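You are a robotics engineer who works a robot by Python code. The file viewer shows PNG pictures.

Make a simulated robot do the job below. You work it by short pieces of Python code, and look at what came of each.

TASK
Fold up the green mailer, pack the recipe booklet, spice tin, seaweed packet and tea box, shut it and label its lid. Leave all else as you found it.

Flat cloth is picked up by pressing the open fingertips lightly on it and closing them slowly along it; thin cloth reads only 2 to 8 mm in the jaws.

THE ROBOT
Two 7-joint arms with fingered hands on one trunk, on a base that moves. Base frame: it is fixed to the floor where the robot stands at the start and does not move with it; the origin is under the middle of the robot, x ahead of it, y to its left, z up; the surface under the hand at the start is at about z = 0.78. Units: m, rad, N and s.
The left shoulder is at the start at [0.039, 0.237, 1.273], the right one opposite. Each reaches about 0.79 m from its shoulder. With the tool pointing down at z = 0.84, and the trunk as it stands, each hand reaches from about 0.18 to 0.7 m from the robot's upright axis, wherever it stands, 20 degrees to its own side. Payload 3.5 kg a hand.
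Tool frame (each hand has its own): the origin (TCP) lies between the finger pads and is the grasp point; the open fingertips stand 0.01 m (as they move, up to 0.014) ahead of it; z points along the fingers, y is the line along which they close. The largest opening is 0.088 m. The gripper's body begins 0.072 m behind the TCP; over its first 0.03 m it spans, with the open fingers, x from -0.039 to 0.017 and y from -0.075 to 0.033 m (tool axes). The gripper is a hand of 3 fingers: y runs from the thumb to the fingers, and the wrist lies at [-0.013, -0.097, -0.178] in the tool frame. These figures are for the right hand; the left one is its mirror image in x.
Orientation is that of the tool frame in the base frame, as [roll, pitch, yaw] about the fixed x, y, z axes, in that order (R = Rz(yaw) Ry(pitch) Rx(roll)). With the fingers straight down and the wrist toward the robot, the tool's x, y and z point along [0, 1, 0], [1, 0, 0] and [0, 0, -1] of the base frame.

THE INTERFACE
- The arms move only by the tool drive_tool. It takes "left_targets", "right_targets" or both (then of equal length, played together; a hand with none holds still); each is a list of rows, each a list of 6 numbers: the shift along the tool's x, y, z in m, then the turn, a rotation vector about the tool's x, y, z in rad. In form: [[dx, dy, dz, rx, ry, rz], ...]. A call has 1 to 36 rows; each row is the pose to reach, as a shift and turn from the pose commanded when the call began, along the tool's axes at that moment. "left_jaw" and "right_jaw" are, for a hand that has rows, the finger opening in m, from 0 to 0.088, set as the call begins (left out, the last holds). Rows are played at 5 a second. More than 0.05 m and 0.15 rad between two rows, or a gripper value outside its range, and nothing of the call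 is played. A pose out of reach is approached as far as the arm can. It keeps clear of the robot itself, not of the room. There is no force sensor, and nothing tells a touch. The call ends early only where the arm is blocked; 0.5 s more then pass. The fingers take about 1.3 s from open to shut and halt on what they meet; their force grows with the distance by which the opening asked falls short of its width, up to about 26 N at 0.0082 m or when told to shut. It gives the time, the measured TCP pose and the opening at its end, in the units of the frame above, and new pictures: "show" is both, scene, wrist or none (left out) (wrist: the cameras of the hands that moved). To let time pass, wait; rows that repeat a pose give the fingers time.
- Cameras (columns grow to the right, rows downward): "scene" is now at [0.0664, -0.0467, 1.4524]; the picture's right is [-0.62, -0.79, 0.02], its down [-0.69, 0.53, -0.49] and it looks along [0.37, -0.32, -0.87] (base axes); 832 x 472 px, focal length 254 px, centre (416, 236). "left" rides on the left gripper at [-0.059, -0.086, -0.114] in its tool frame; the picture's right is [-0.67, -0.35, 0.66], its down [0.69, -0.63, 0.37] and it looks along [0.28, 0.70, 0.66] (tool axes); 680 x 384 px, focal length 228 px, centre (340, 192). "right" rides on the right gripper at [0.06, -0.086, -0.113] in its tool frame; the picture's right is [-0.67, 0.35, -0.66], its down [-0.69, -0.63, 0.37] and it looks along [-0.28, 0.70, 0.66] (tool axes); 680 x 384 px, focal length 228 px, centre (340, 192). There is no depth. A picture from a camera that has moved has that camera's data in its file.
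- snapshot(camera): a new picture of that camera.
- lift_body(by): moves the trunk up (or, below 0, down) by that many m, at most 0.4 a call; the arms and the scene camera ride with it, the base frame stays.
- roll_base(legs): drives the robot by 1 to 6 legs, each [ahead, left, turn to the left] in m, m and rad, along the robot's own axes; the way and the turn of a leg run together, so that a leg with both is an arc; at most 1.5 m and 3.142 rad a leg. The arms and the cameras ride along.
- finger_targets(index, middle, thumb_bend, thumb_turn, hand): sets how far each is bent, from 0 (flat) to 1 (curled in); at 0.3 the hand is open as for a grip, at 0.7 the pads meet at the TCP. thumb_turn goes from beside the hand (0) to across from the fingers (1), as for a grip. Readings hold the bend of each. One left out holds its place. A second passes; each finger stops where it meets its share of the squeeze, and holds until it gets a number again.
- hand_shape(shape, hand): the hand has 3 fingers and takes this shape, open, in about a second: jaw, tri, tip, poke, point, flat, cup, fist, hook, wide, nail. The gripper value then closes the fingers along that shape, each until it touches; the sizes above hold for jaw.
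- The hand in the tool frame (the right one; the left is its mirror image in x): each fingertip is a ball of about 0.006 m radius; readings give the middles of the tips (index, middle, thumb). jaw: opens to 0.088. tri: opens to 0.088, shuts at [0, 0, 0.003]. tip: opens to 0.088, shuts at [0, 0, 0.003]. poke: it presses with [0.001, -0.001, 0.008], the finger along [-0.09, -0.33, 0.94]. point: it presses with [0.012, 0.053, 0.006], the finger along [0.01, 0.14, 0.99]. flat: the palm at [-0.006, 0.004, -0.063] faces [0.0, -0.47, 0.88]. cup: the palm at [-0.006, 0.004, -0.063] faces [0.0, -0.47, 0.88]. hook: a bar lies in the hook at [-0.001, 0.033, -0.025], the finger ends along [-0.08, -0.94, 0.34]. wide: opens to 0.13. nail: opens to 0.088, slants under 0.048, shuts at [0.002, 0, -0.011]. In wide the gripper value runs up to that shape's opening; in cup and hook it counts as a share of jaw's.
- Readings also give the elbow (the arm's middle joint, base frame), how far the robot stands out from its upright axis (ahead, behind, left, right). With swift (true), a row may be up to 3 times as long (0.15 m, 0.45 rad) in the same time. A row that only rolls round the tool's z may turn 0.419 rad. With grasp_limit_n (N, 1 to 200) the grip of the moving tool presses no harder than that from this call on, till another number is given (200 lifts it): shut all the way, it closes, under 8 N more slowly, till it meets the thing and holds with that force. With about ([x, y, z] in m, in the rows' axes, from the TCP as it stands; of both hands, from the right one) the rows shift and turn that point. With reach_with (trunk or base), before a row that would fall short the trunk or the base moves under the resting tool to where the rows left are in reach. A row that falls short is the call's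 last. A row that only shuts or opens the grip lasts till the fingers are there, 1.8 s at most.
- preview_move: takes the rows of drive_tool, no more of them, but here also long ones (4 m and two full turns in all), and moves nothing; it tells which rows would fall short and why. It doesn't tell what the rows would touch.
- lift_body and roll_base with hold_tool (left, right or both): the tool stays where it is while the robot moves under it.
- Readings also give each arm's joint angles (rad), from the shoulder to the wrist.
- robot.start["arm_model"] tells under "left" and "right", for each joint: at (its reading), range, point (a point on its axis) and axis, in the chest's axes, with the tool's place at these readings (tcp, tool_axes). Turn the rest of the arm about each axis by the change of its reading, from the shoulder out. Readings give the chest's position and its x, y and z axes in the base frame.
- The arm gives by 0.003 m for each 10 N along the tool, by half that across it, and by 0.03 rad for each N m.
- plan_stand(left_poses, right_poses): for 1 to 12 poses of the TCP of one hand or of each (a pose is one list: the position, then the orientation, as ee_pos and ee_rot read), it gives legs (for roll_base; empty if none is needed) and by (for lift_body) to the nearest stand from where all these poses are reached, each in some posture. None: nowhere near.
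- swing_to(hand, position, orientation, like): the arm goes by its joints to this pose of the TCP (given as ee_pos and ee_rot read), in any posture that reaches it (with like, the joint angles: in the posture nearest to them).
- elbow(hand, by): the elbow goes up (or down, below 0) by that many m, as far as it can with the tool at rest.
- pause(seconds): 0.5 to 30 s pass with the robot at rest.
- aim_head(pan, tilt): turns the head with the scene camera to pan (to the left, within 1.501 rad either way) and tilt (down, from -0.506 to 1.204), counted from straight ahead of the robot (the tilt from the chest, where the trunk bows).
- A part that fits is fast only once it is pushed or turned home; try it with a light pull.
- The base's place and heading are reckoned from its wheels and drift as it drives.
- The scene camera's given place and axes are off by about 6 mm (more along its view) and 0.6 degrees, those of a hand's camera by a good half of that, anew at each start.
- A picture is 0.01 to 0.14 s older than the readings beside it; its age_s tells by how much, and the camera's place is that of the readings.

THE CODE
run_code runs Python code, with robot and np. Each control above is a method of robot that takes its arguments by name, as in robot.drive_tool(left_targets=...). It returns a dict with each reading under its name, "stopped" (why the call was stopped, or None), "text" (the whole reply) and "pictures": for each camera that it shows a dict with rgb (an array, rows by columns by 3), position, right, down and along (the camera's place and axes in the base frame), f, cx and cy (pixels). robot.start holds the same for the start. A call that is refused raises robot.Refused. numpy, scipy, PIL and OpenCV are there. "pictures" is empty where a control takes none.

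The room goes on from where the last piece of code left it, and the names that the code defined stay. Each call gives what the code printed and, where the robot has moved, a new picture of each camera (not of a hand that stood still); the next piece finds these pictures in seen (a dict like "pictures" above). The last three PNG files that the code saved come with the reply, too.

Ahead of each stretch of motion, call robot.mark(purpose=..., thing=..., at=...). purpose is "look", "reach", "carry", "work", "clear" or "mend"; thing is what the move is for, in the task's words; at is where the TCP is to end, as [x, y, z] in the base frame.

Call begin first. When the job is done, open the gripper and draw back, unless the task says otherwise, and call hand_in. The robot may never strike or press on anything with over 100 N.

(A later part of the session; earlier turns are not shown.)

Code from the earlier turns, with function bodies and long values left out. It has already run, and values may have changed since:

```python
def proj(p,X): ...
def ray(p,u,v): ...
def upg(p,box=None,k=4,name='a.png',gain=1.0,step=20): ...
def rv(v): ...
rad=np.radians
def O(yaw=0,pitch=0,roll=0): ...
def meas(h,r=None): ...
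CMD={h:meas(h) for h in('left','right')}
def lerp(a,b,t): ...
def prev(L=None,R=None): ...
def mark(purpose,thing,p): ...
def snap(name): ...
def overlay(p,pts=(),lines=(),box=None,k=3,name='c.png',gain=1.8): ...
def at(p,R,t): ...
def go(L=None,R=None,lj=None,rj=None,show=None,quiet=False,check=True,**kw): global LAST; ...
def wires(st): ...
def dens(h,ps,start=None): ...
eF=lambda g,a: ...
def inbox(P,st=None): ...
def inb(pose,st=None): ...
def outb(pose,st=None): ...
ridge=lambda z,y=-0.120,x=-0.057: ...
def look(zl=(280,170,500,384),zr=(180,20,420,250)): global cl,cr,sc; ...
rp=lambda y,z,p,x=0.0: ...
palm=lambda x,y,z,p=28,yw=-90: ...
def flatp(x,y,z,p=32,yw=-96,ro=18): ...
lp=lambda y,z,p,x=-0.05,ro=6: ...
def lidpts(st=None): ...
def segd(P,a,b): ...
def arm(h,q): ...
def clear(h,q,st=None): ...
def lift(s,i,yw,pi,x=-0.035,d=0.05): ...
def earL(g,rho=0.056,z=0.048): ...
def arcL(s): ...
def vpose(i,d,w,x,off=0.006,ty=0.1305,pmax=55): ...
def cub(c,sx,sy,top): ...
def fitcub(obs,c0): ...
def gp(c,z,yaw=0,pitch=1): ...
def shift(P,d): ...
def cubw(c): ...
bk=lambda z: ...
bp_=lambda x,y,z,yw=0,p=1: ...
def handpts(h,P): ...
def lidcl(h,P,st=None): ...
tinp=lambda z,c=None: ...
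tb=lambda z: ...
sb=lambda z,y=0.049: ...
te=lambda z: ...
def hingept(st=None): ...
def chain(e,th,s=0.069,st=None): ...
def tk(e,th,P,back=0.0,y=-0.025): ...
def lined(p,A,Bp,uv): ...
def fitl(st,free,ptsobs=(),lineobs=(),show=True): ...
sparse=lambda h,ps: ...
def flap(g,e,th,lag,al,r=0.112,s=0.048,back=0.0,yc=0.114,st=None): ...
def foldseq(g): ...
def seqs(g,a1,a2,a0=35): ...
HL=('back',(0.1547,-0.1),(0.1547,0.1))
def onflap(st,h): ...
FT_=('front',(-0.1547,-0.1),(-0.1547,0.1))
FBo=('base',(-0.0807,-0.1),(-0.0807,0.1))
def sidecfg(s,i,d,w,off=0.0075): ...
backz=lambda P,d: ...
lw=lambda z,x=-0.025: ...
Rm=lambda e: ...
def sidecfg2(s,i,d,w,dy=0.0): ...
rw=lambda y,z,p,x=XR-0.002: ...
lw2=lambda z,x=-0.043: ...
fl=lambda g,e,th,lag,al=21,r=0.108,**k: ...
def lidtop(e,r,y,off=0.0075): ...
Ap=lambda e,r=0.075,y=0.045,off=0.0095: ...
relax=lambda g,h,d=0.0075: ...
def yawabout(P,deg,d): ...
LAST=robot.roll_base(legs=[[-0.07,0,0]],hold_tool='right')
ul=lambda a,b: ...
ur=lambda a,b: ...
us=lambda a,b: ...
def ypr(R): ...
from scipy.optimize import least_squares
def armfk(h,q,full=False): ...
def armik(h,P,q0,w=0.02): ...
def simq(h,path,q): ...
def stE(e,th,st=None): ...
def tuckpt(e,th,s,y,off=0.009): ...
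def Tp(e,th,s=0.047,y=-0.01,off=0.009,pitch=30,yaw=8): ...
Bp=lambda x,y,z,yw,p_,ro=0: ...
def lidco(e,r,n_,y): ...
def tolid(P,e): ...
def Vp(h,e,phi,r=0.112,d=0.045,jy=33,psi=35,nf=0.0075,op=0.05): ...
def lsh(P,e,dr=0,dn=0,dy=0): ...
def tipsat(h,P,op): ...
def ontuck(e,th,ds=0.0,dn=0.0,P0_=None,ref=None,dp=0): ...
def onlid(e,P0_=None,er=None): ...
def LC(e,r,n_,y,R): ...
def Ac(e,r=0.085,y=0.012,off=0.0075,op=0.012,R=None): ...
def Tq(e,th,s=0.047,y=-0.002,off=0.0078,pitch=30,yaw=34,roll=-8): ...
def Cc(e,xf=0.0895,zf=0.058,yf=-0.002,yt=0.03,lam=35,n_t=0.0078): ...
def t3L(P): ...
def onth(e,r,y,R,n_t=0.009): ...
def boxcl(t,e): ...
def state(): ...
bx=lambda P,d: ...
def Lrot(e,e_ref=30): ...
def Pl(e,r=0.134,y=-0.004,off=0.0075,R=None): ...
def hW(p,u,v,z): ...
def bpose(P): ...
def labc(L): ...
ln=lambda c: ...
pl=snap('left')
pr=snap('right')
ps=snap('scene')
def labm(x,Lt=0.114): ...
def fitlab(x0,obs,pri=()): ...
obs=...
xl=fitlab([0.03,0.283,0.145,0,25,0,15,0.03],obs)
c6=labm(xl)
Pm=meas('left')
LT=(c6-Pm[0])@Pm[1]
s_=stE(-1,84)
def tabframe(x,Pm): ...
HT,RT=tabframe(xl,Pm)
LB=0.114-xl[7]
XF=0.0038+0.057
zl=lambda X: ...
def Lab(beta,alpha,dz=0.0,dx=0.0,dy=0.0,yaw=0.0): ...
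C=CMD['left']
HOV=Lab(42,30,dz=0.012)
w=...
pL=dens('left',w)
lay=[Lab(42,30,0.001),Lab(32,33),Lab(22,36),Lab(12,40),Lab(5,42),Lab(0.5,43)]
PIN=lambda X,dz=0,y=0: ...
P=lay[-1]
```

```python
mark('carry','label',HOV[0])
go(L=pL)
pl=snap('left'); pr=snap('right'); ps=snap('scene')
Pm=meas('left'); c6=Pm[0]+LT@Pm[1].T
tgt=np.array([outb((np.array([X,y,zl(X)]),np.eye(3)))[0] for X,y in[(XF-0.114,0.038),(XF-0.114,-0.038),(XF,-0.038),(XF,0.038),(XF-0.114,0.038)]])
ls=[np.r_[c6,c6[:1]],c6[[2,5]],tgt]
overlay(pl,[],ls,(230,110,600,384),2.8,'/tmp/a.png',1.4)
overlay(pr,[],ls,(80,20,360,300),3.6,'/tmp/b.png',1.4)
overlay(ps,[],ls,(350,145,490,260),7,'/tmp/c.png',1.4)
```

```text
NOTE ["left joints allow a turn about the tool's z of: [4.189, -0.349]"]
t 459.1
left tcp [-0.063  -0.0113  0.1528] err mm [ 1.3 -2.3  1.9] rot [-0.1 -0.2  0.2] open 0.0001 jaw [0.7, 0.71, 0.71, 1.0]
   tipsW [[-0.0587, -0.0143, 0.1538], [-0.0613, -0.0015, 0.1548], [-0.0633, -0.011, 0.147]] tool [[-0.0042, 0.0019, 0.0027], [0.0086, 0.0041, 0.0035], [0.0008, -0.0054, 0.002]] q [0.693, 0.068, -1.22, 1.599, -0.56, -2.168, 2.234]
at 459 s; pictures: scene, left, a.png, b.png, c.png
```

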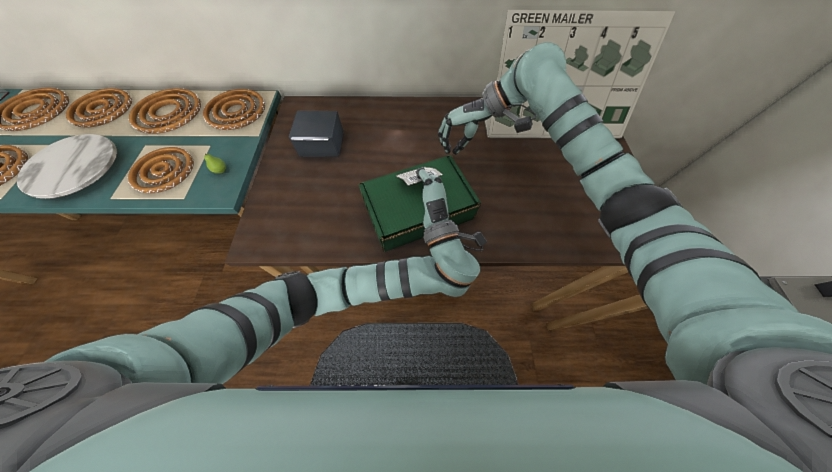

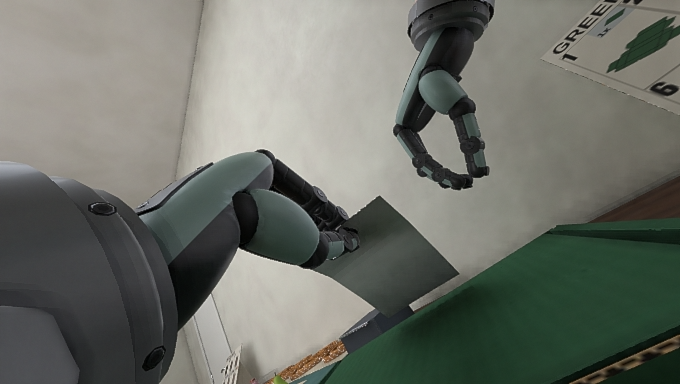

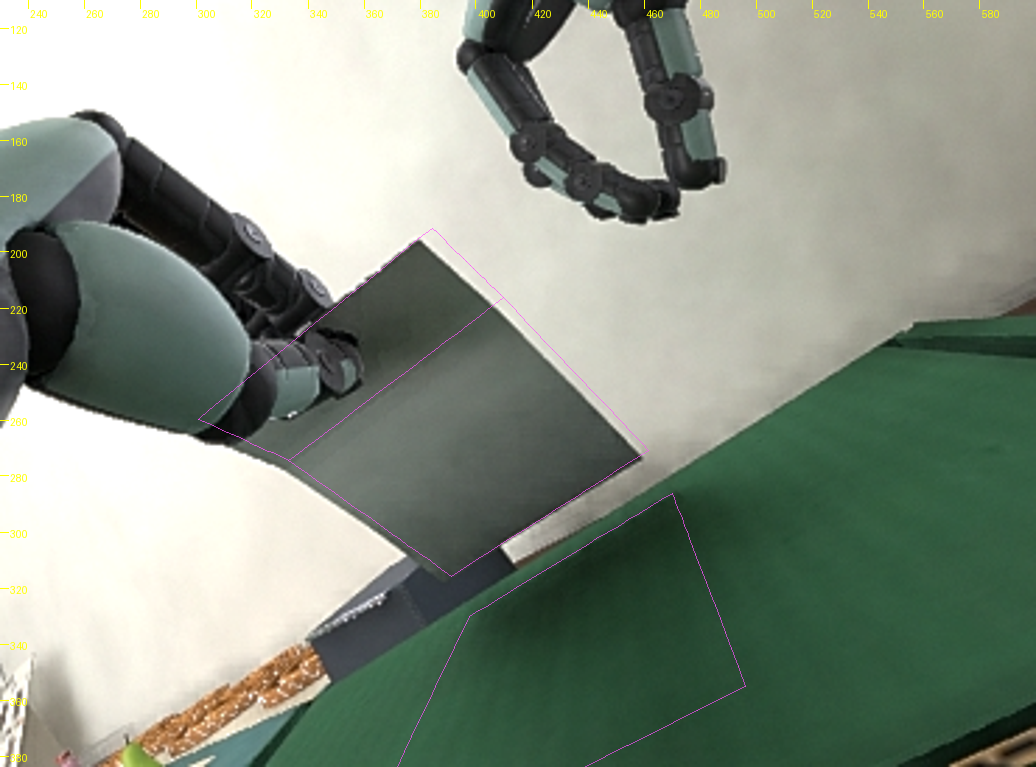

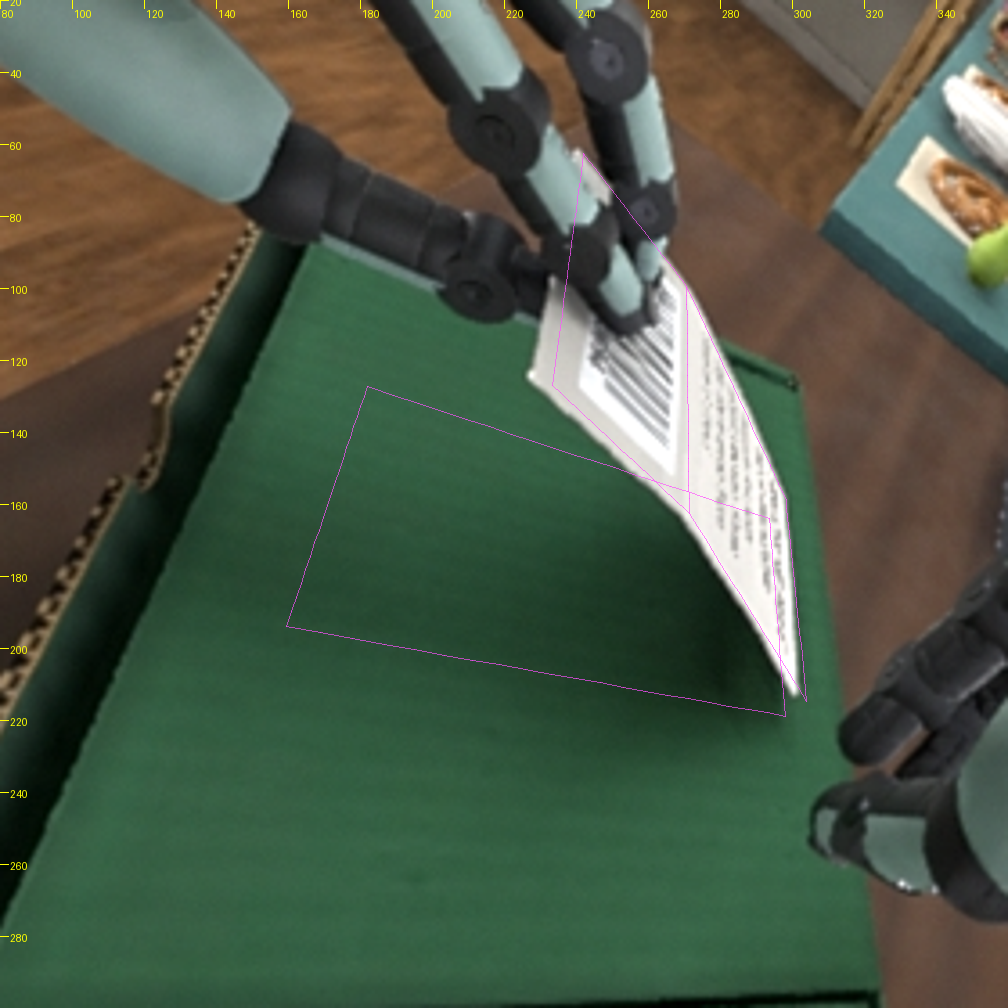

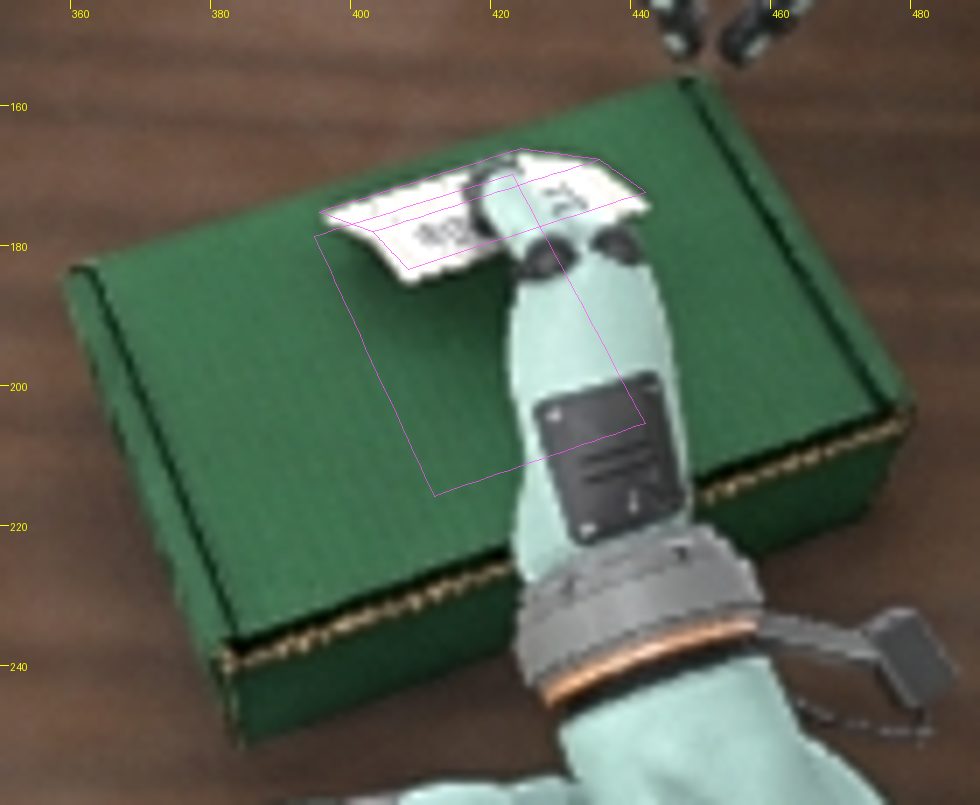

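```python
z2=lambda x,y:(80+x/3.6,20+y/3.6); z3=lambda x,y:(350+x/7,145+y/7); z1=lambda x,y:(230+x/2.8,110+y/2.8)
obs=[(pl,1,z1(419,240),1),(pl,3,z1(643,459),1),(pl,4,z1(446,581),.7),(pl,2,z1(497,307),.5),(pl,5,z1(283,468),.5),
(pr,1,z2(528,376),1),(pr,0,z2(578,148),1),(pr,2,z2(682,514),.6),(pr,3,z2(797,698),1),(pr,4,z2(785,495),1),
(ps,0,z3(407,284),.7),(ps,1,z3(652,207),.7),(ps,4,z3(320,217),.7),(ps,3,z3(520,152),.7)]
x0=np.r_[c6[:2].mean(0),22,30,0,12,0.035]
xl2=fitlab(x0,obs); print(np.round(inbox(labm(xl2)),4))
HT,RT=tabframe(xl2,CMD['left']); LB=0.114-xl2[7]
print(np.round(inbox(CMD['left'][0]),4),ypr(inb(CMD['left'])[1]),np.round(inbox(Lab(xl2[4]+xl2[6],xl2[4],0.012)[0]),4),ypr(inb(Lab(42,30))[1]))
```

```text
[-0.0732 -0.0117  0.158  21.4435 28.0581  0.6239 15.3351  0.0366] [ 1.3  0.4  0.9 -0.6  0.1 -0.4  0.4  0.3  0.3 -0.2  0.6 -0.7 -0.4 -0.2 -0.5 -1.2 -0.1 -0.7 -0.4 -0.1 -0.7 -0.6 -1.1  0.  -0.5 -0.2 -0.1  0.5  2. ]
[[-0.0294  0.0384  0.1583]
 [-0.031  -0.0376  0.1576]
 [ 0.0013 -0.0381  0.1404]
 [ 0.0576 -0.0387  0.0872]
 [ 0.0591  0.0373  0.0879]
 [ 0.0029  0.0379  0.1411]]
[-0.021  -0.0006  0.1509] [ 4.1 67.7 -8.8] [-0.0185 -0.0008  0.1505] [ 6.1 65.7 -9.7]
at 459 s; pictures: none, as the robot has not moved
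```

```python
lay=[Lab(42,29,0.005),Lab(40,30,0.0),Lab(32,32.5),Lab(24,35),Lab(16,37.5),Lab(9,40),Lab(4,41.5),Lab(0.5,42,-0.0005)]
RP=O(72,4,4)
def PIN(X,dz=0,y=0,op=0.003):
    t3=tipsat('right',(np.zeros(3),RP),op); m=t3.mean(0); m[2]=t3[:,2].min()
    return outb((np.array([X,y,zl(X)+0.0062+dz])-m,RP))
CR=CMD['right']; H1=PIN(0.026,0.012)
pR=[CR,CR]+[lerp(CR,bx(H1,(0,-0.02,0.02)),t_) for t_ in(0.2,0.45,0.72,1.0)]+[bx(H1,(0,-0.007,0.008)),H1]
print(prev(L=lay,R=pR).split('\n')[0],[round(min(np.linalg.norm(a_-b_)-ra-rb for a_,ra in handpts('left',P) for b_,rb in handpts('right',Q)),3) for P,Q in zip(lay,pR)])
print(np.round(inbox(lay[-1][0]),4),ypr(inb(lay[-1])[1]),np.round(inbox(tipsat('right',H1,0.003)),4).tolist())
mark('carry','label',lay[-1][0])
go(L=lay,R=pR)
pl=snap('left'); pr=snap('right'); ps=snap('scene')
overlay(pl,[],[tgt],(230,110,600,384),2.8,'/tmp/a.png',1.4)
overlay(pr,[],[tgt],(120,80,420,360),3.4,'/tmp/b.png',1.3)
overlay(ps,[],[tgt],(350,145,490,260),7,'/tmp/c.png',1.4)
```

```text
every row is in reach [np.float64(0.082), np.float64(0.082), np.float64(0.072), np.float64(0.061), np.float64(0.051), np.float64(0.04), np.float64(0.036), np.float64(0.036)]
[-0.0366 -0.0008  0.0907] [ 4.2 53.8 -7.6] [[0.0216, 0.007, 0.0942], [0.0349, 0.0027, 0.0932], [0.0214, -0.0097, 0.0927]]
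NOTE ["left joints allow a turn about the tool's z of: [4.189, -0.175]", "right joints allow a turn about the tool's z of: [2.269, -0.873]"]
t 461.6
left tcp [-0.0779 -0.0165  0.0927] err mm [ 0.8 -1.3  2. ] rot [ 0.2  0.  -0. ] open 0.0001 jaw [0.7, 0.71, 0.71, 1.0]
   tipsW [[-0.0733, -0.0192, 0.093], [-0.076, -0.0065, 0.0933], [-0.0794, -0.0166, 0.0871]] tool [[-0.0042, 0.0019, 0.0027], [0.0086, 0.0041, 0.0035], [0.0008, -0.0054, 0.002]] q [0.585, 0.003, -1.173, 1.56, -0.461, -2.129, 2.251]
right tcp [-0.021   0.007   0.0968] err mm [1.  0.6 0. ] rot [-0.1  0.1 -0.3] open 0.0029 jaw [0.69, 0.68, 0.69, 1.0]
   tipsW [[-0.0266, 0.0138, 0.0952], [-0.0129, 0.0156, 0.093], [-0.0215, -0.0022, 0.0935]] tool [[0.005, 0.0071, 0.0025], [-0.0089, 0.0078, 0.0037], [0.001, -0.0093, 0.0027]] q [1.028, 0.386, -0.632, 1.283, 1.911, -1.649, -0.363]
at 462 s; pictures: scene, right, left, a.png, b.png, c.png
```

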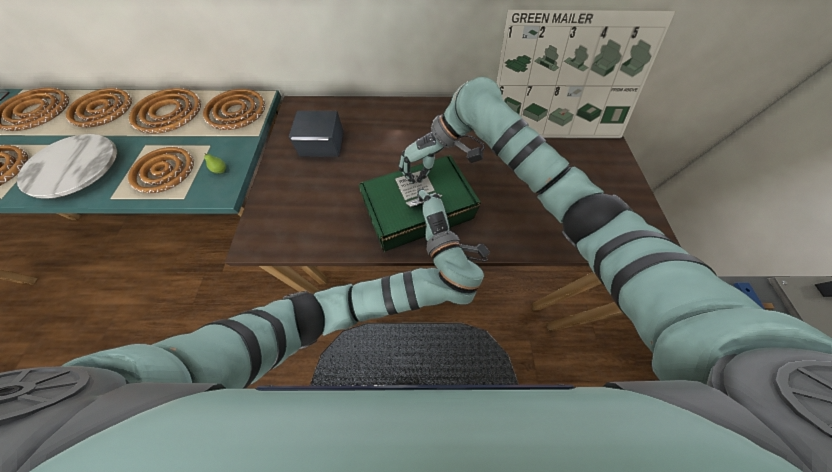

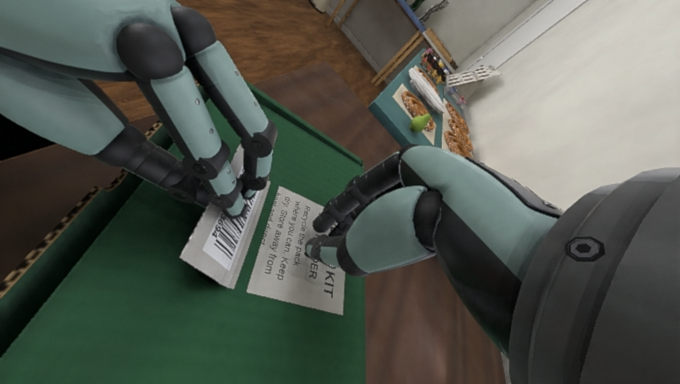

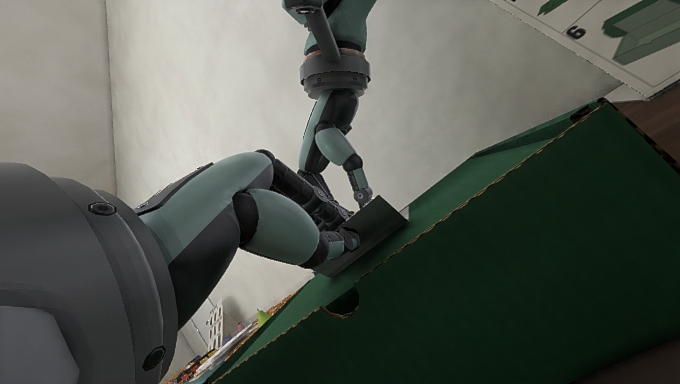

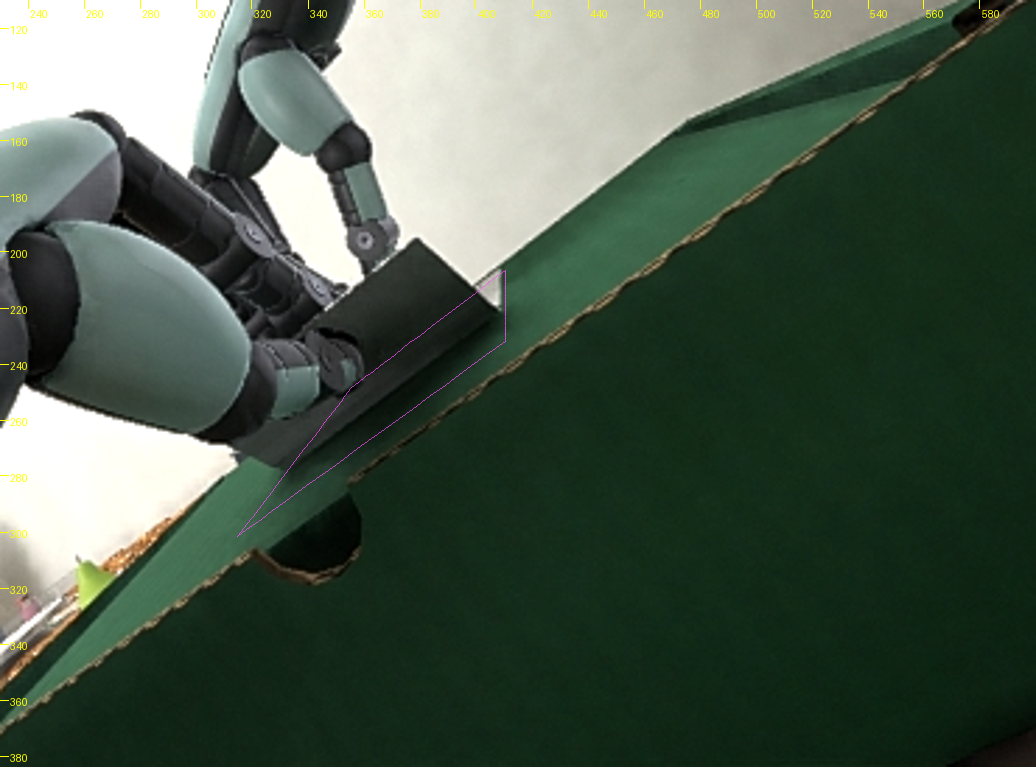

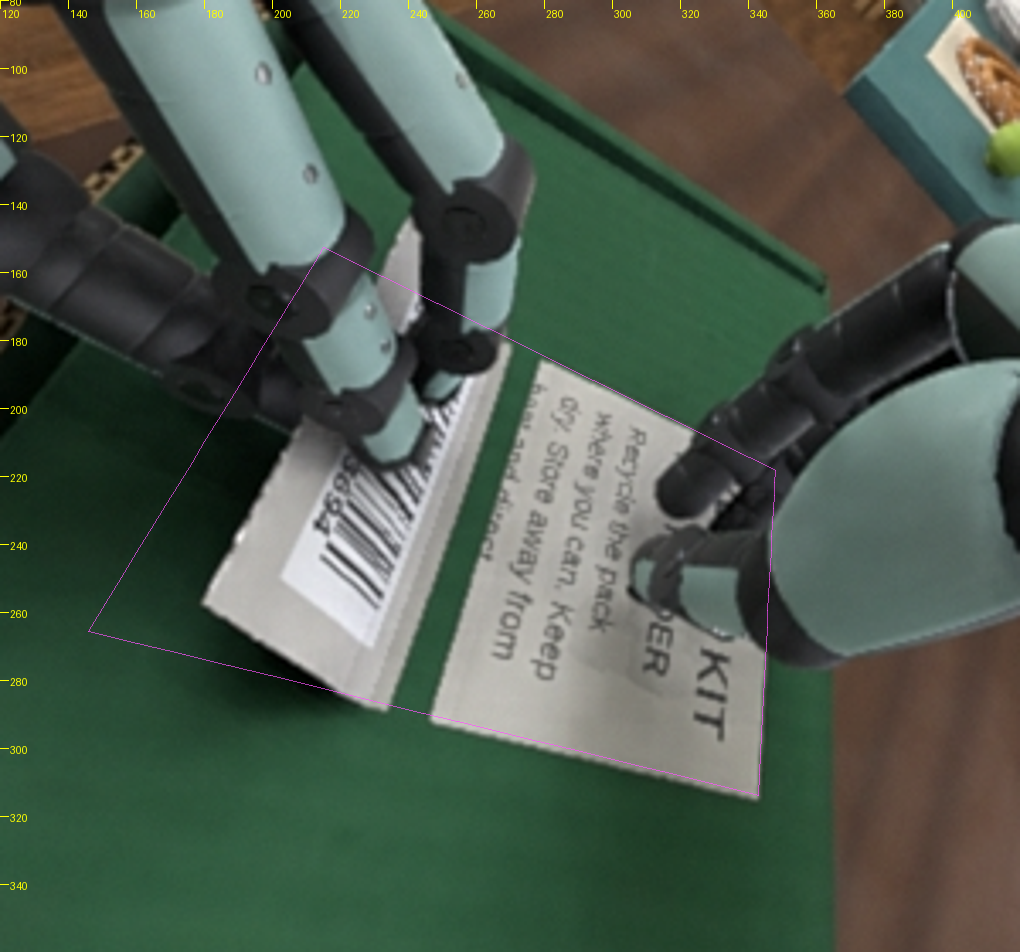

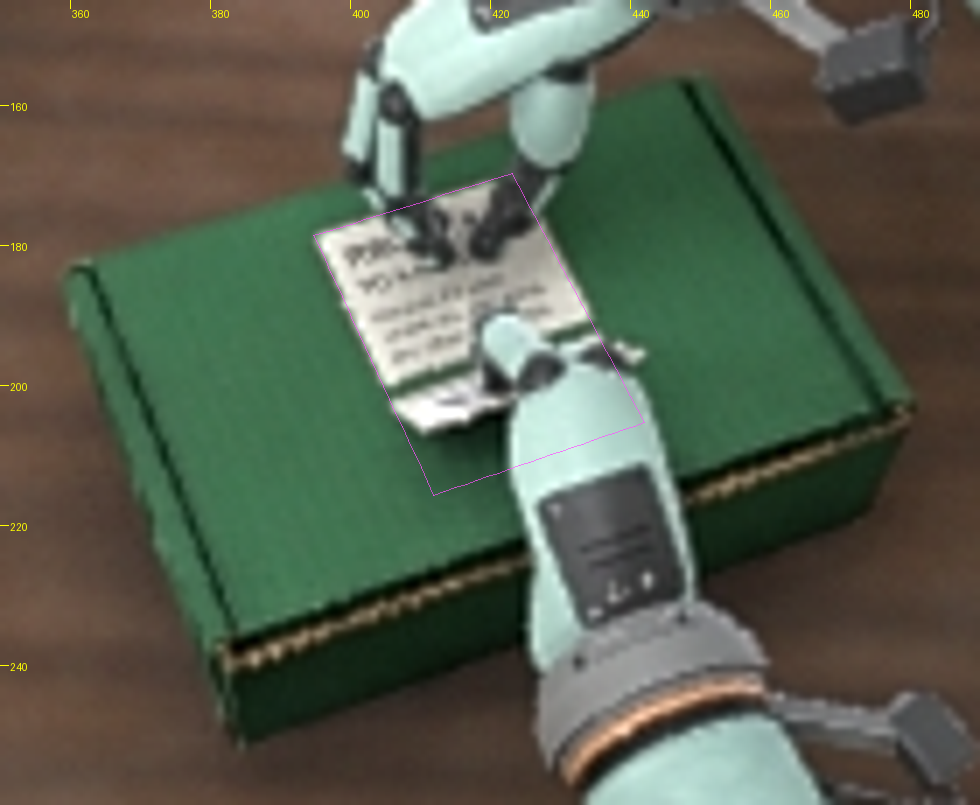

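```python
P1=PIN(0.026,-0.005)
mark('work','label',P1[0])
go(R=[PIN(0.026,0.003),PIN(0.026,-0.002),P1])
CL=CMD['left']
mark('clear','label',bx(CL,(-0.06,0.01,0.02))[0])
go(L=[CL],lj=0.016)
pr=snap('right'); overlay(pr,[],[tgt],(120,80,420,360),3.4,'/tmp/b.png',1.3)
```

```text
NOTE ["right joints allow a turn about the tool's z of: [2.094, -0.873]"]
t 462.5
right tcp [-0.0222  0.0072  0.0837] err mm [-0.3  0.9  3.9] rot [ 0.  -0.   0.2] open 0.0031 jaw [0.69, 0.68, 0.69, 1.0]
   tipsW [[-0.0279, 0.0141, 0.0821], [-0.0142, 0.016, 0.08], [-0.0227, -0.0019, 0.0804]] tool [[0.005, 0.0071, 0.0025], [-0.0089, 0.0078, 0.0037], [0.001, -0.0093, 0.0027]] q [1.016, 0.367, -0.634, 1.246, 1.897, -1.637, -0.41]
NOTE ["left joints allow a turn about the tool's z of: [4.189, -0.175]"]
t 464.0
left tcp [-0.0781 -0.0161  0.0924] err mm [ 0.5 -0.9  1.7] rot [0.1 0.1 0.1] open 0.0213 jaw [0.63, 0.63, 0.58, 1.0]
   tipsW [[-0.0658, -0.0165, 0.1023], [-0.0711, -0.0021, 0.1012], [-0.0859, -0.0199, 0.0769]] tool [[-0.0055, 0.0144, 0.0036], [0.0099, 0.0145, 0.0036], [0.0004, -0.0176, 0.0021]] q [0.586, 0.005, -1.171, 1.56, -0.461, -2.129, 2.251]
at 464 s; pictures: scene, right, left, b.png
```

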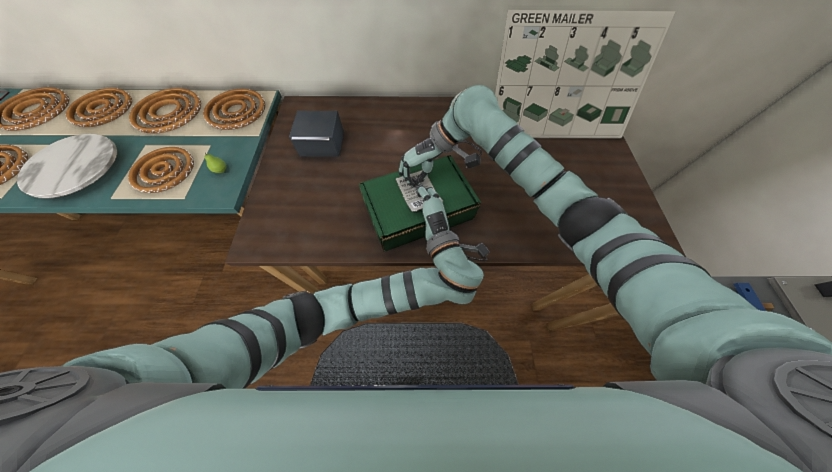

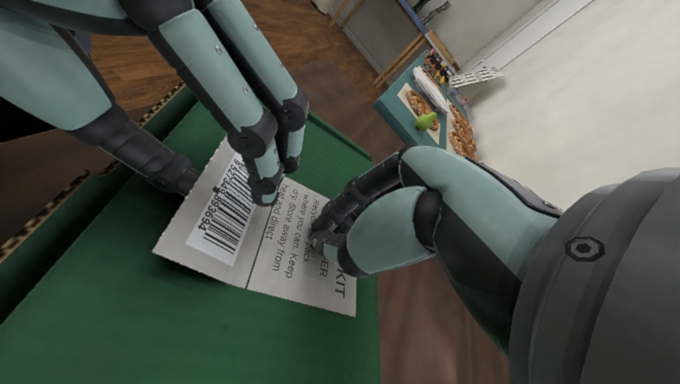

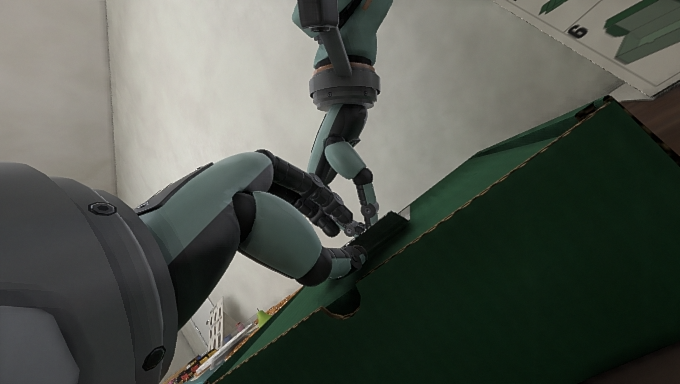

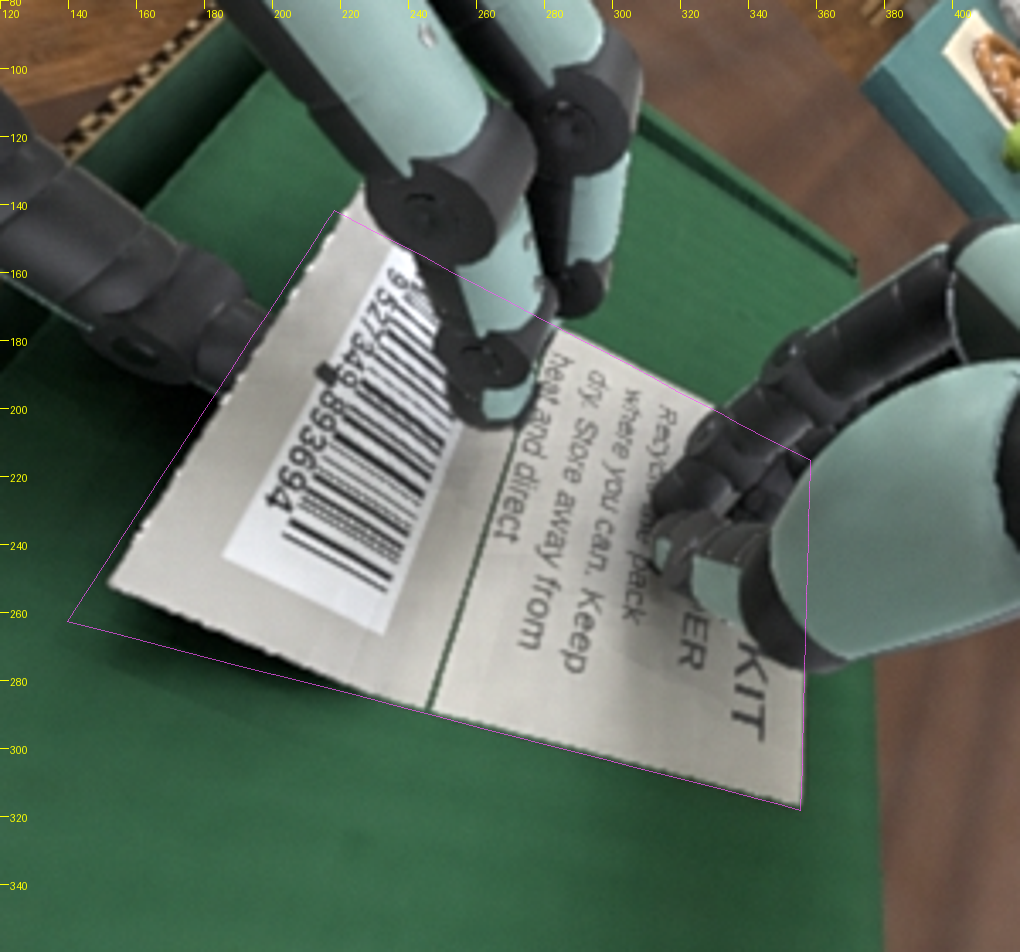

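```python
CL=CMD['left']; REST_L=(np.array([-0.11,0.24,0.19]),O(-5,45,0))
a3=bx(CL,(-0.048,0.025,0.035))
w=[bx(CL,(-0.012,0,0.002)),bx(CL,(-0.028,0.003,0.011)),(a3[0],lerp(CL,REST_L,0.1)[1]),(np.array([-0.13,0.11,0.17]),lerp(CL,REST_L,0.6)[1]),REST_L]
pL=dens('left',w); n_=len(pL)
CR=CMD['right']; UPT=PIN(-0.02,0.014)
pR=[CR]*(n_-3)+[PIN(0.026,0.006),PIN(0.008,0.014),UPT]
print(n_,prev(L=pL,R=pR).split('\n')[0],[round(float(min(np.linalg.norm(a_-b_)-ra-rb for a_,ra in handpts('left',P) for b_,rb in handpts('right',Q))),3) for P,Q in zip(pL,pR)])
mark('clear','label',REST_L[0])
go(L=pL,R=pR)
pr=snap('right'); overlay(pr,[],[tgt],(160,80,460,384),3.2,'/tmp/b.png',1.3)
```

```text
9 left hand would fall short: row 8, 9 (row 8: joint 4 at its end (1 is at the shoulder); short by 0.041 m and 0.052 rad; the last pose is in reach with the trunk moved by 0.05 m; with reach_with the robot looks for a place from which the rows are in reach) [0.041, 0.054, 0.069, 0.084, 0.098, 0.122, 0.144, 0.173, 0.213]
Traceback (most recent call last):
  File "code317", line 9, in <module>
    go(L=pL,R=pR)
    ~~^^^^^^^^^^^
  File "code23", line 16, in go
    if 'every row is in reach' not in t: raise RuntimeError('not played: '+t)
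                                         ^^^^^^^^^^^^^^^^^^^^^^^^^^^^^^^^^^^^
RuntimeError: not played: left hand would fall short: row 8, 9 (row 8: joint 4 at its end (1 is at the shoulder); short by 0.041 m and 0.052 rad; the last pose is in reach with the trunk moved by 0.05 m; with reach_with the robot looks for a place from which the rows are in reach)
left fingertips at the last pose, as now bent (base frame): [[0.299, -0.09, 0.982], [0.302, -0.076, 0.982], [0.277, -0.081, 0.96]]
right fingertips at the last pose, as now bent (base frame): [[0.3, -0.332, 0.88], [0.314, -0.331, 0.881], [0.305, -0.339, 0.881]]
at 464 s; pictures: scene
```

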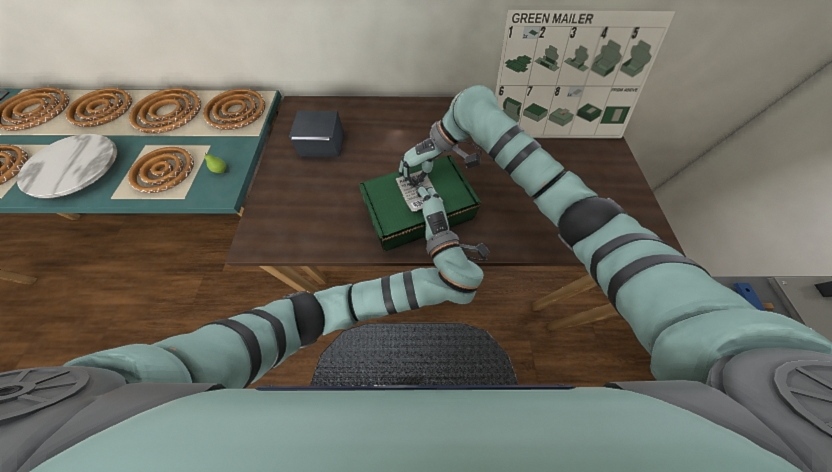

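```python
REST_L=(np.array([-0.05,0.245,0.17]),O(0,50,0))
w=[bx(CL,(-0.012,0,0.002)),bx(CL,(-0.028,0.003,0.011)),(a3[0],lerp(CL,REST_L,0.1)[1]),(np.array([-0.11,0.11,0.16]),lerp(CL,REST_L,0.6)[1]),REST_L]
pL=dens('left',w); n_=len(pL)
pR=[CR]*(n_-3)+[PIN(0.026,0.006),PIN(0.008,0.014),UPT]
print(n_,[round(float(min(np.linalg.norm(a_-b_)-ra-rb for a_,ra in handpts('left',P) for b_,rb in handpts('right',Q))),3) for P,Q in zip(pL,pR)],[round(float(min(p_[2]-r_ for p_,r_ in handpts('left',P))),3) for P in pL])
mark('clear','label',REST_L[0])
go(L=pL,R=pR)
pr=snap('right'); overlay(pr,[],[tgt],(160,80,460,384),3.2,'/tmp/b.png',1.3)
```

```text
10 [0.041, 0.054, 0.07, 0.078, 0.086, 0.107, 0.123, 0.142, 0.165, 0.171] [0.068, 0.077, 0.102, 0.116, 0.128, 0.14, 0.143, 0.146, 0.149, 0.153]
NOTE ["left joints allow a turn about the tool's z of: [2.094, -1.92]", "right joints allow a turn about the tool's z of: [2.269, -1.571]"]
t 467.4
left tcp [-0.0514  0.2446  0.1716] err mm [-1.4 -0.4  1.6] rot [-0.2  0.1  0.1] open 0.0164 jaw [0.62, 0.63, 0.62, 1.0]
   tipsW [[-0.0393, 0.2391, 0.1803], [-0.0393, 0.2545, 0.1803], [-0.0591, 0.2445, 0.1593]] tool [[-0.0055, 0.0144, 0.0036], [0.0099, 0.0145, 0.0036], [0.0, -0.0144, 0.002]] q [0.606, 1.236, -1.059, 2.356, -0.195, -1.48, 2.183]
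right tcp [-0.0639 -0.0095  0.097 ] err mm [ 0.6  1.6 -1. ] rot [-0.3  0.  -0. ] open 0.0045 jaw [0.69, 0.68, 0.68, 1.0]
   tipsW [[-0.0697, -0.0026, 0.0943], [-0.0554, -0.0007, 0.0927], [-0.0618, -0.0178, 0.094]] tool [[0.0051, 0.0072, 0.0035], [-0.0094, 0.0079, 0.0042], [-0.0016, -0.0086, 0.0023]] q [0.922, 0.482, -0.644, 1.534, 1.908, -1.644, -0.258]
at 467 s; pictures: scene, right, left, b.png
```

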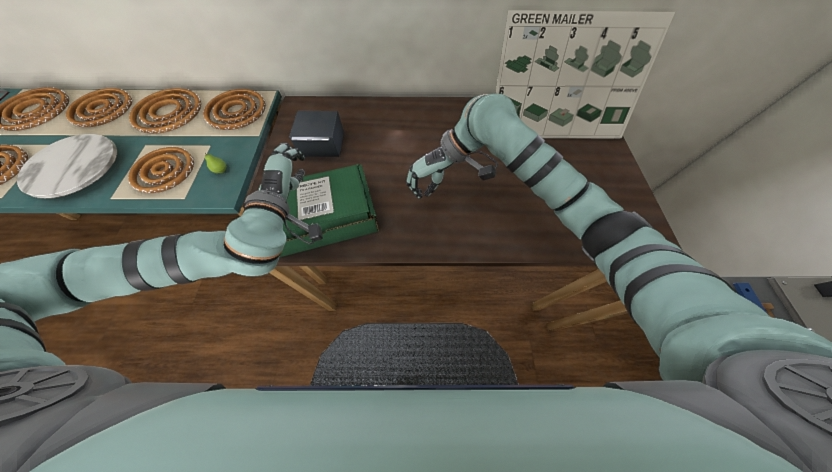

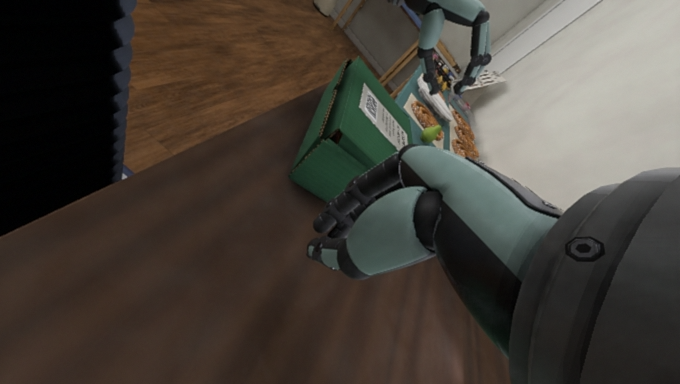

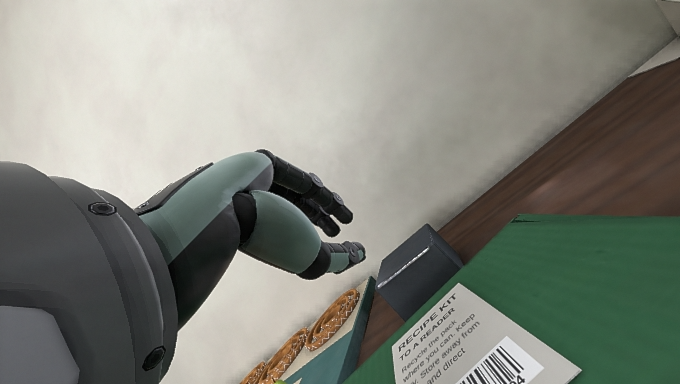

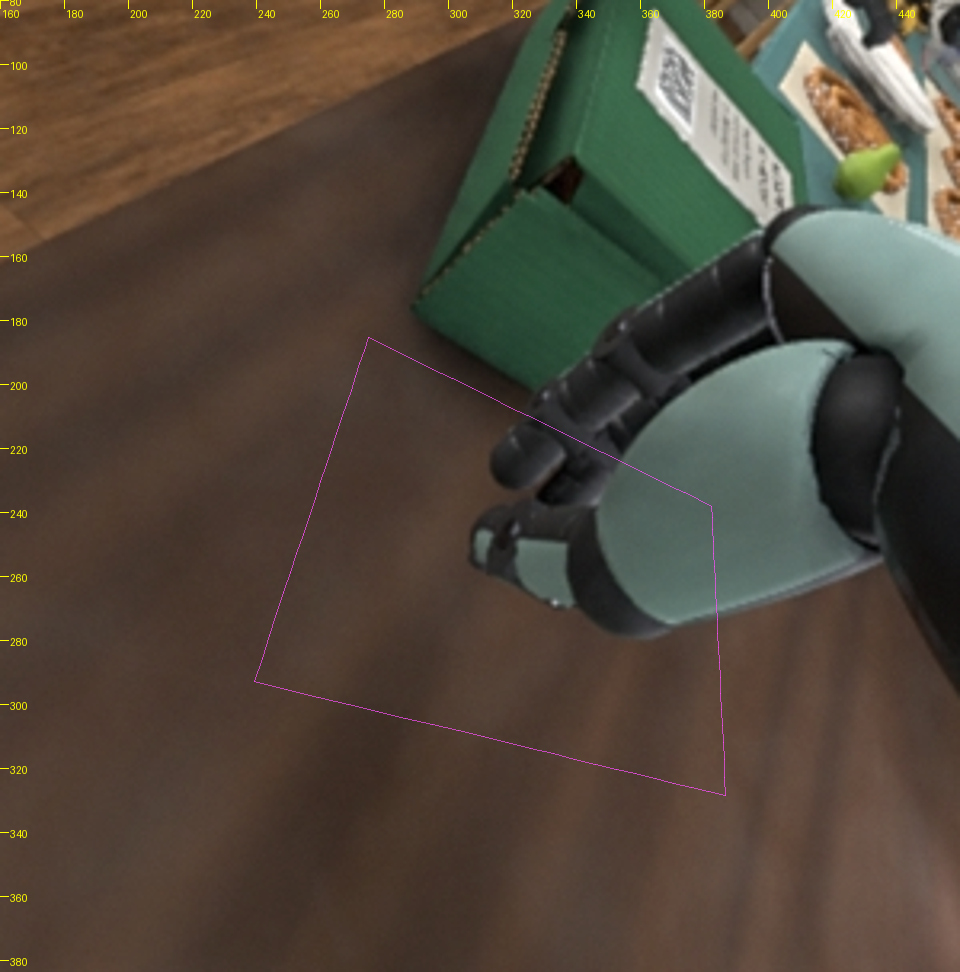

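```python
pl=snap('left'); pr=snap('right'); ps=snap('scene')
upg(ps,(240,100,400,270),6,'/tmp/a.png',1.8,10)
upg(pr,(280,40,430,210),6,'/tmp/b.png',1.8,10)
upg(pl,(330,190,680,384),3,'/tmp/c.png',1.4,20)
```

```text
at 467 s; pictures: a.png, b.png, c.png
```

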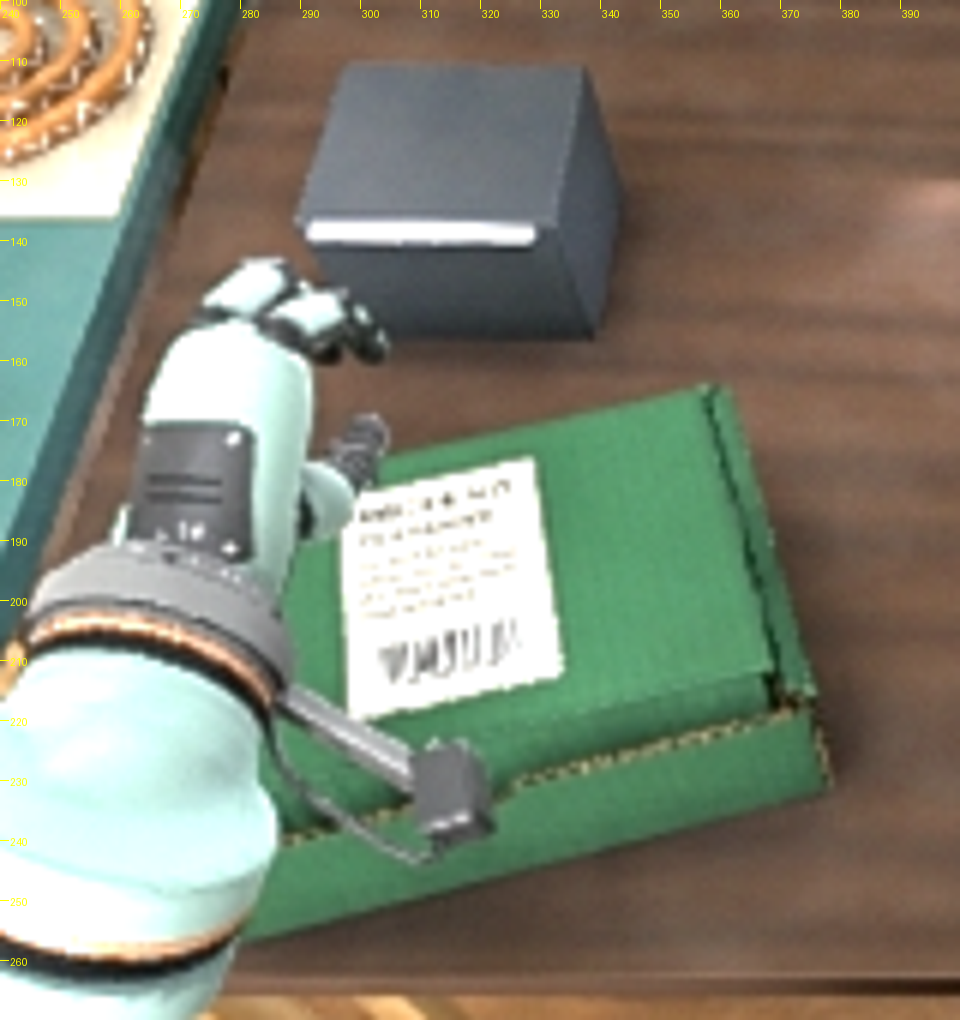

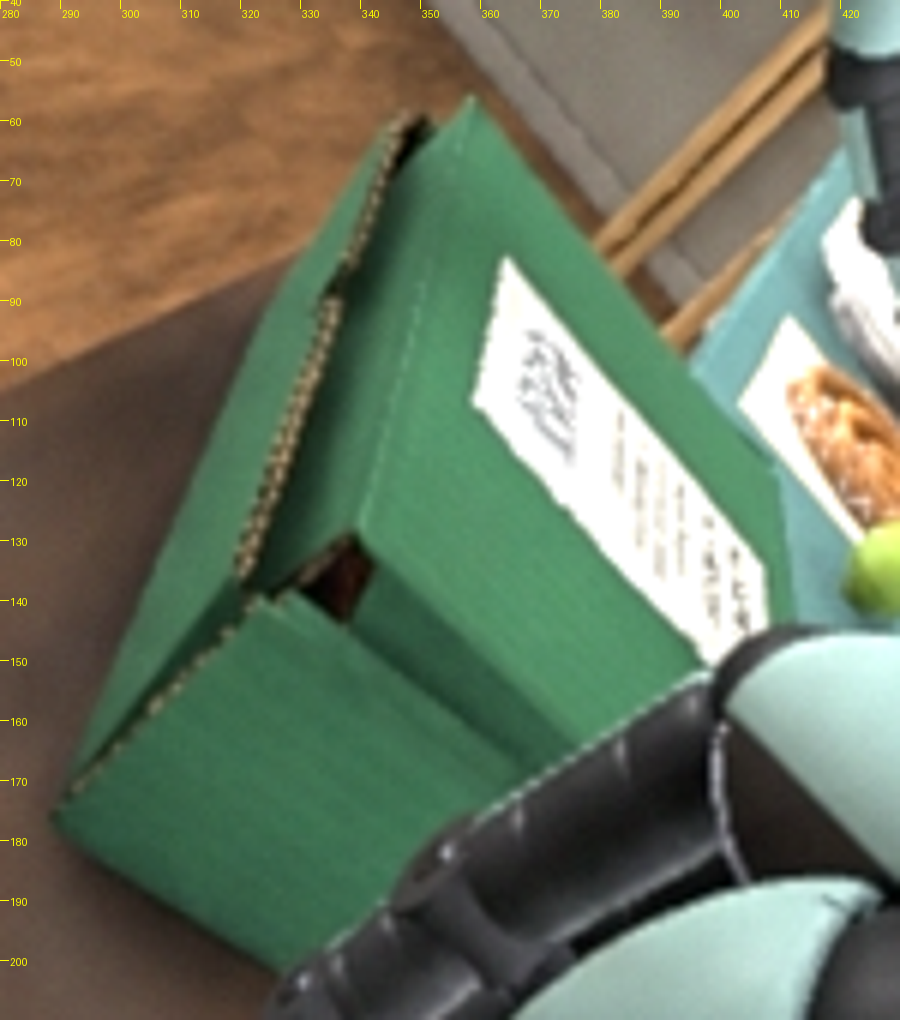

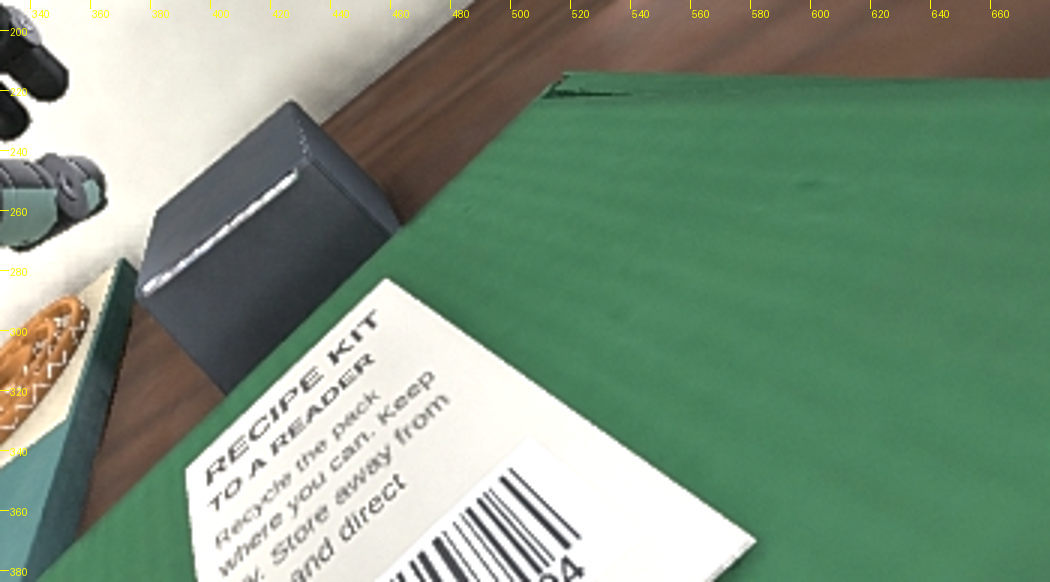

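```python
obsL=[(ps,(333.3,229.2),*FT_),(ps,(290,240),*FT_),(ps,(323.3,245.8),*FBo),(ps,(283.3,256.7),*FBo),(ps,(315,173.8),*HL),(pl,(440,287.5),*HL),(pl,(360,365),*HL)]
obsP=[(ps,(360.8,164.2),'back',0.1547,-0.123),(ps,(368.3,211.3),'lid',0.3095,-0.1135),(ps,(378.7,230.8),'base',-0.0822,-0.123),(ps,(374.2,218),'front',-0.1547,-0.12),
(pr,(288.7,176.7),'base',-0.0822,-0.123),(pr,(320.5,136.3),'front',-0.1547,-0.12),(pr,(347.2,59.2),'front',-0.1547,0.12),(pr,(339.5,128.3),'lid',0.3095,-0.1135),(pr,(358.7,56.2),'lid',0.3095,0.1135),(pl,(519,214.3),'back',0.1577,-0.123)]
s_=stE(8,88); s_.update(x=-0.06,y=0.22,yaw=16)
SA=fitl(s_,['x','y','yaw','front','lid','z','tilt','roll'],obsP,obsL)
SB=fitl(s_,['x','y','yaw','front','lid'],obsP,obsL); ST=dict(SB); e5=180-ST['back']-ST['lid']; print('e',e5)
def onlidpix(p,uv,e):
    o=inbox(p['position']); d=inbox(np.array(p['position'])+ray(p,*uv))-o; n_=np.array([np.sin(rad(e)),0,np.cos(rad(e))]); q0=lidco(e,0,0.0018,0)
    return tolid(o+d*((q0-o)@n_)/(d@n_),e)[[0,2]]
for p_,l_ in((ps,[(328.8,176.3),(333.8,212.2),(298,220.3)]),(pr,[(364.5,82.5),(358.7,106.7),(407.5,135)]),(pl,[(458.7,282.7),(391.7,346),(582.3,370)])): print([np.round(onlidpix(p_,uv,e5),4).tolist() for uv in l_])
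print('corners',[np.round(outb((np.array([x_,y_,0]),np.eye(3)))[0],3).tolist() for x_,y_ in[(-0.082,0.123),(-0.082,-0.123),(0.082,0.123),(0.082,-0.123)]])
print('table edge',np.round(hW(ps,300,262.8,-0.0025),3),np.round(hW(ps,226,263,-0.0025),3),np.round(hW(ps,279,97,-0.0025),3))
print('left hand',[np.round(np.r_[inbox(p_),r_],3).tolist() for p_,r_ in handpts('left',CMD['left'])])
overlay(ps,[],wires(ST),(240,140,400,270),6,'/tmp/a.png',1.8)
```

```text
{'x': -0.0675, 'y': 0.2424, 'yaw': 16.6681, 'front': 87.0396, 'lid': 83.1116, 'z': -0.0007, 'tilt': -0.8776, 'roll': 0.1626} res [ 0.3  0.1  0.5 -0.5 -0.   1.1 -0.4  0.4 -2.2 -0.7 -1.6  0.7  0.9 -0.5 -0.3  0.8  1.  -0.3 -3.  -1.7 -0.8 -1.  -0.5 -1.2  0.3  1.7  0.8]
{'x': -0.068, 'y': 0.2413, 'yaw': 16.7438, 'front': 86.3324, 'lid': 83.7662} res [ 0.5 -0.1  0.8 -0.9  0.3  0.8 -0.1 -0.  -2.  -1.3 -0.8 -0.4  1.2 -1.4  0.2  1.3  0.9  0.1 -2.8 -2.1 -1.1 -1.2 -0.5 -1.2  0.3  2.   1.6]
e 6.090116071552217
[[0.0206, -0.0387], [0.1374, -0.0374], [0.1362, 0.0404]]
[[0.1354, 0.0389], [0.1376, -0.0404], [0.019, 0.0384]]
[[0.0212, -0.0384], [0.0197, 0.0382], [0.1376, -0.0366]]
corners [[-0.182, 0.335, 0.0], [-0.111, 0.1, 0.0], [-0.025, 0.383, 0.0], [0.046, 0.147, 0.0]]
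table edge [-0.196  0.284 -0.002] [-0.197  0.46  -0.002] [ 0.417  0.484 -0.002]
left hand [[-0.135, -0.018, 0.177, 0.024], [-0.15, 0.012, 0.191, 0.015], [-0.168, 0.068, 0.21, 0.05], [-0.107, 0.048, 0.204, 0.04], [-0.055, 0.027, 0.209, 0.028], [-0.013, 0.008, 0.224, 0.02], [-0.05, 0.019, 0.178, 0.018], [0.025, -0.003, 0.217, 0.014]]
at 467 s; pictures: a.png
```

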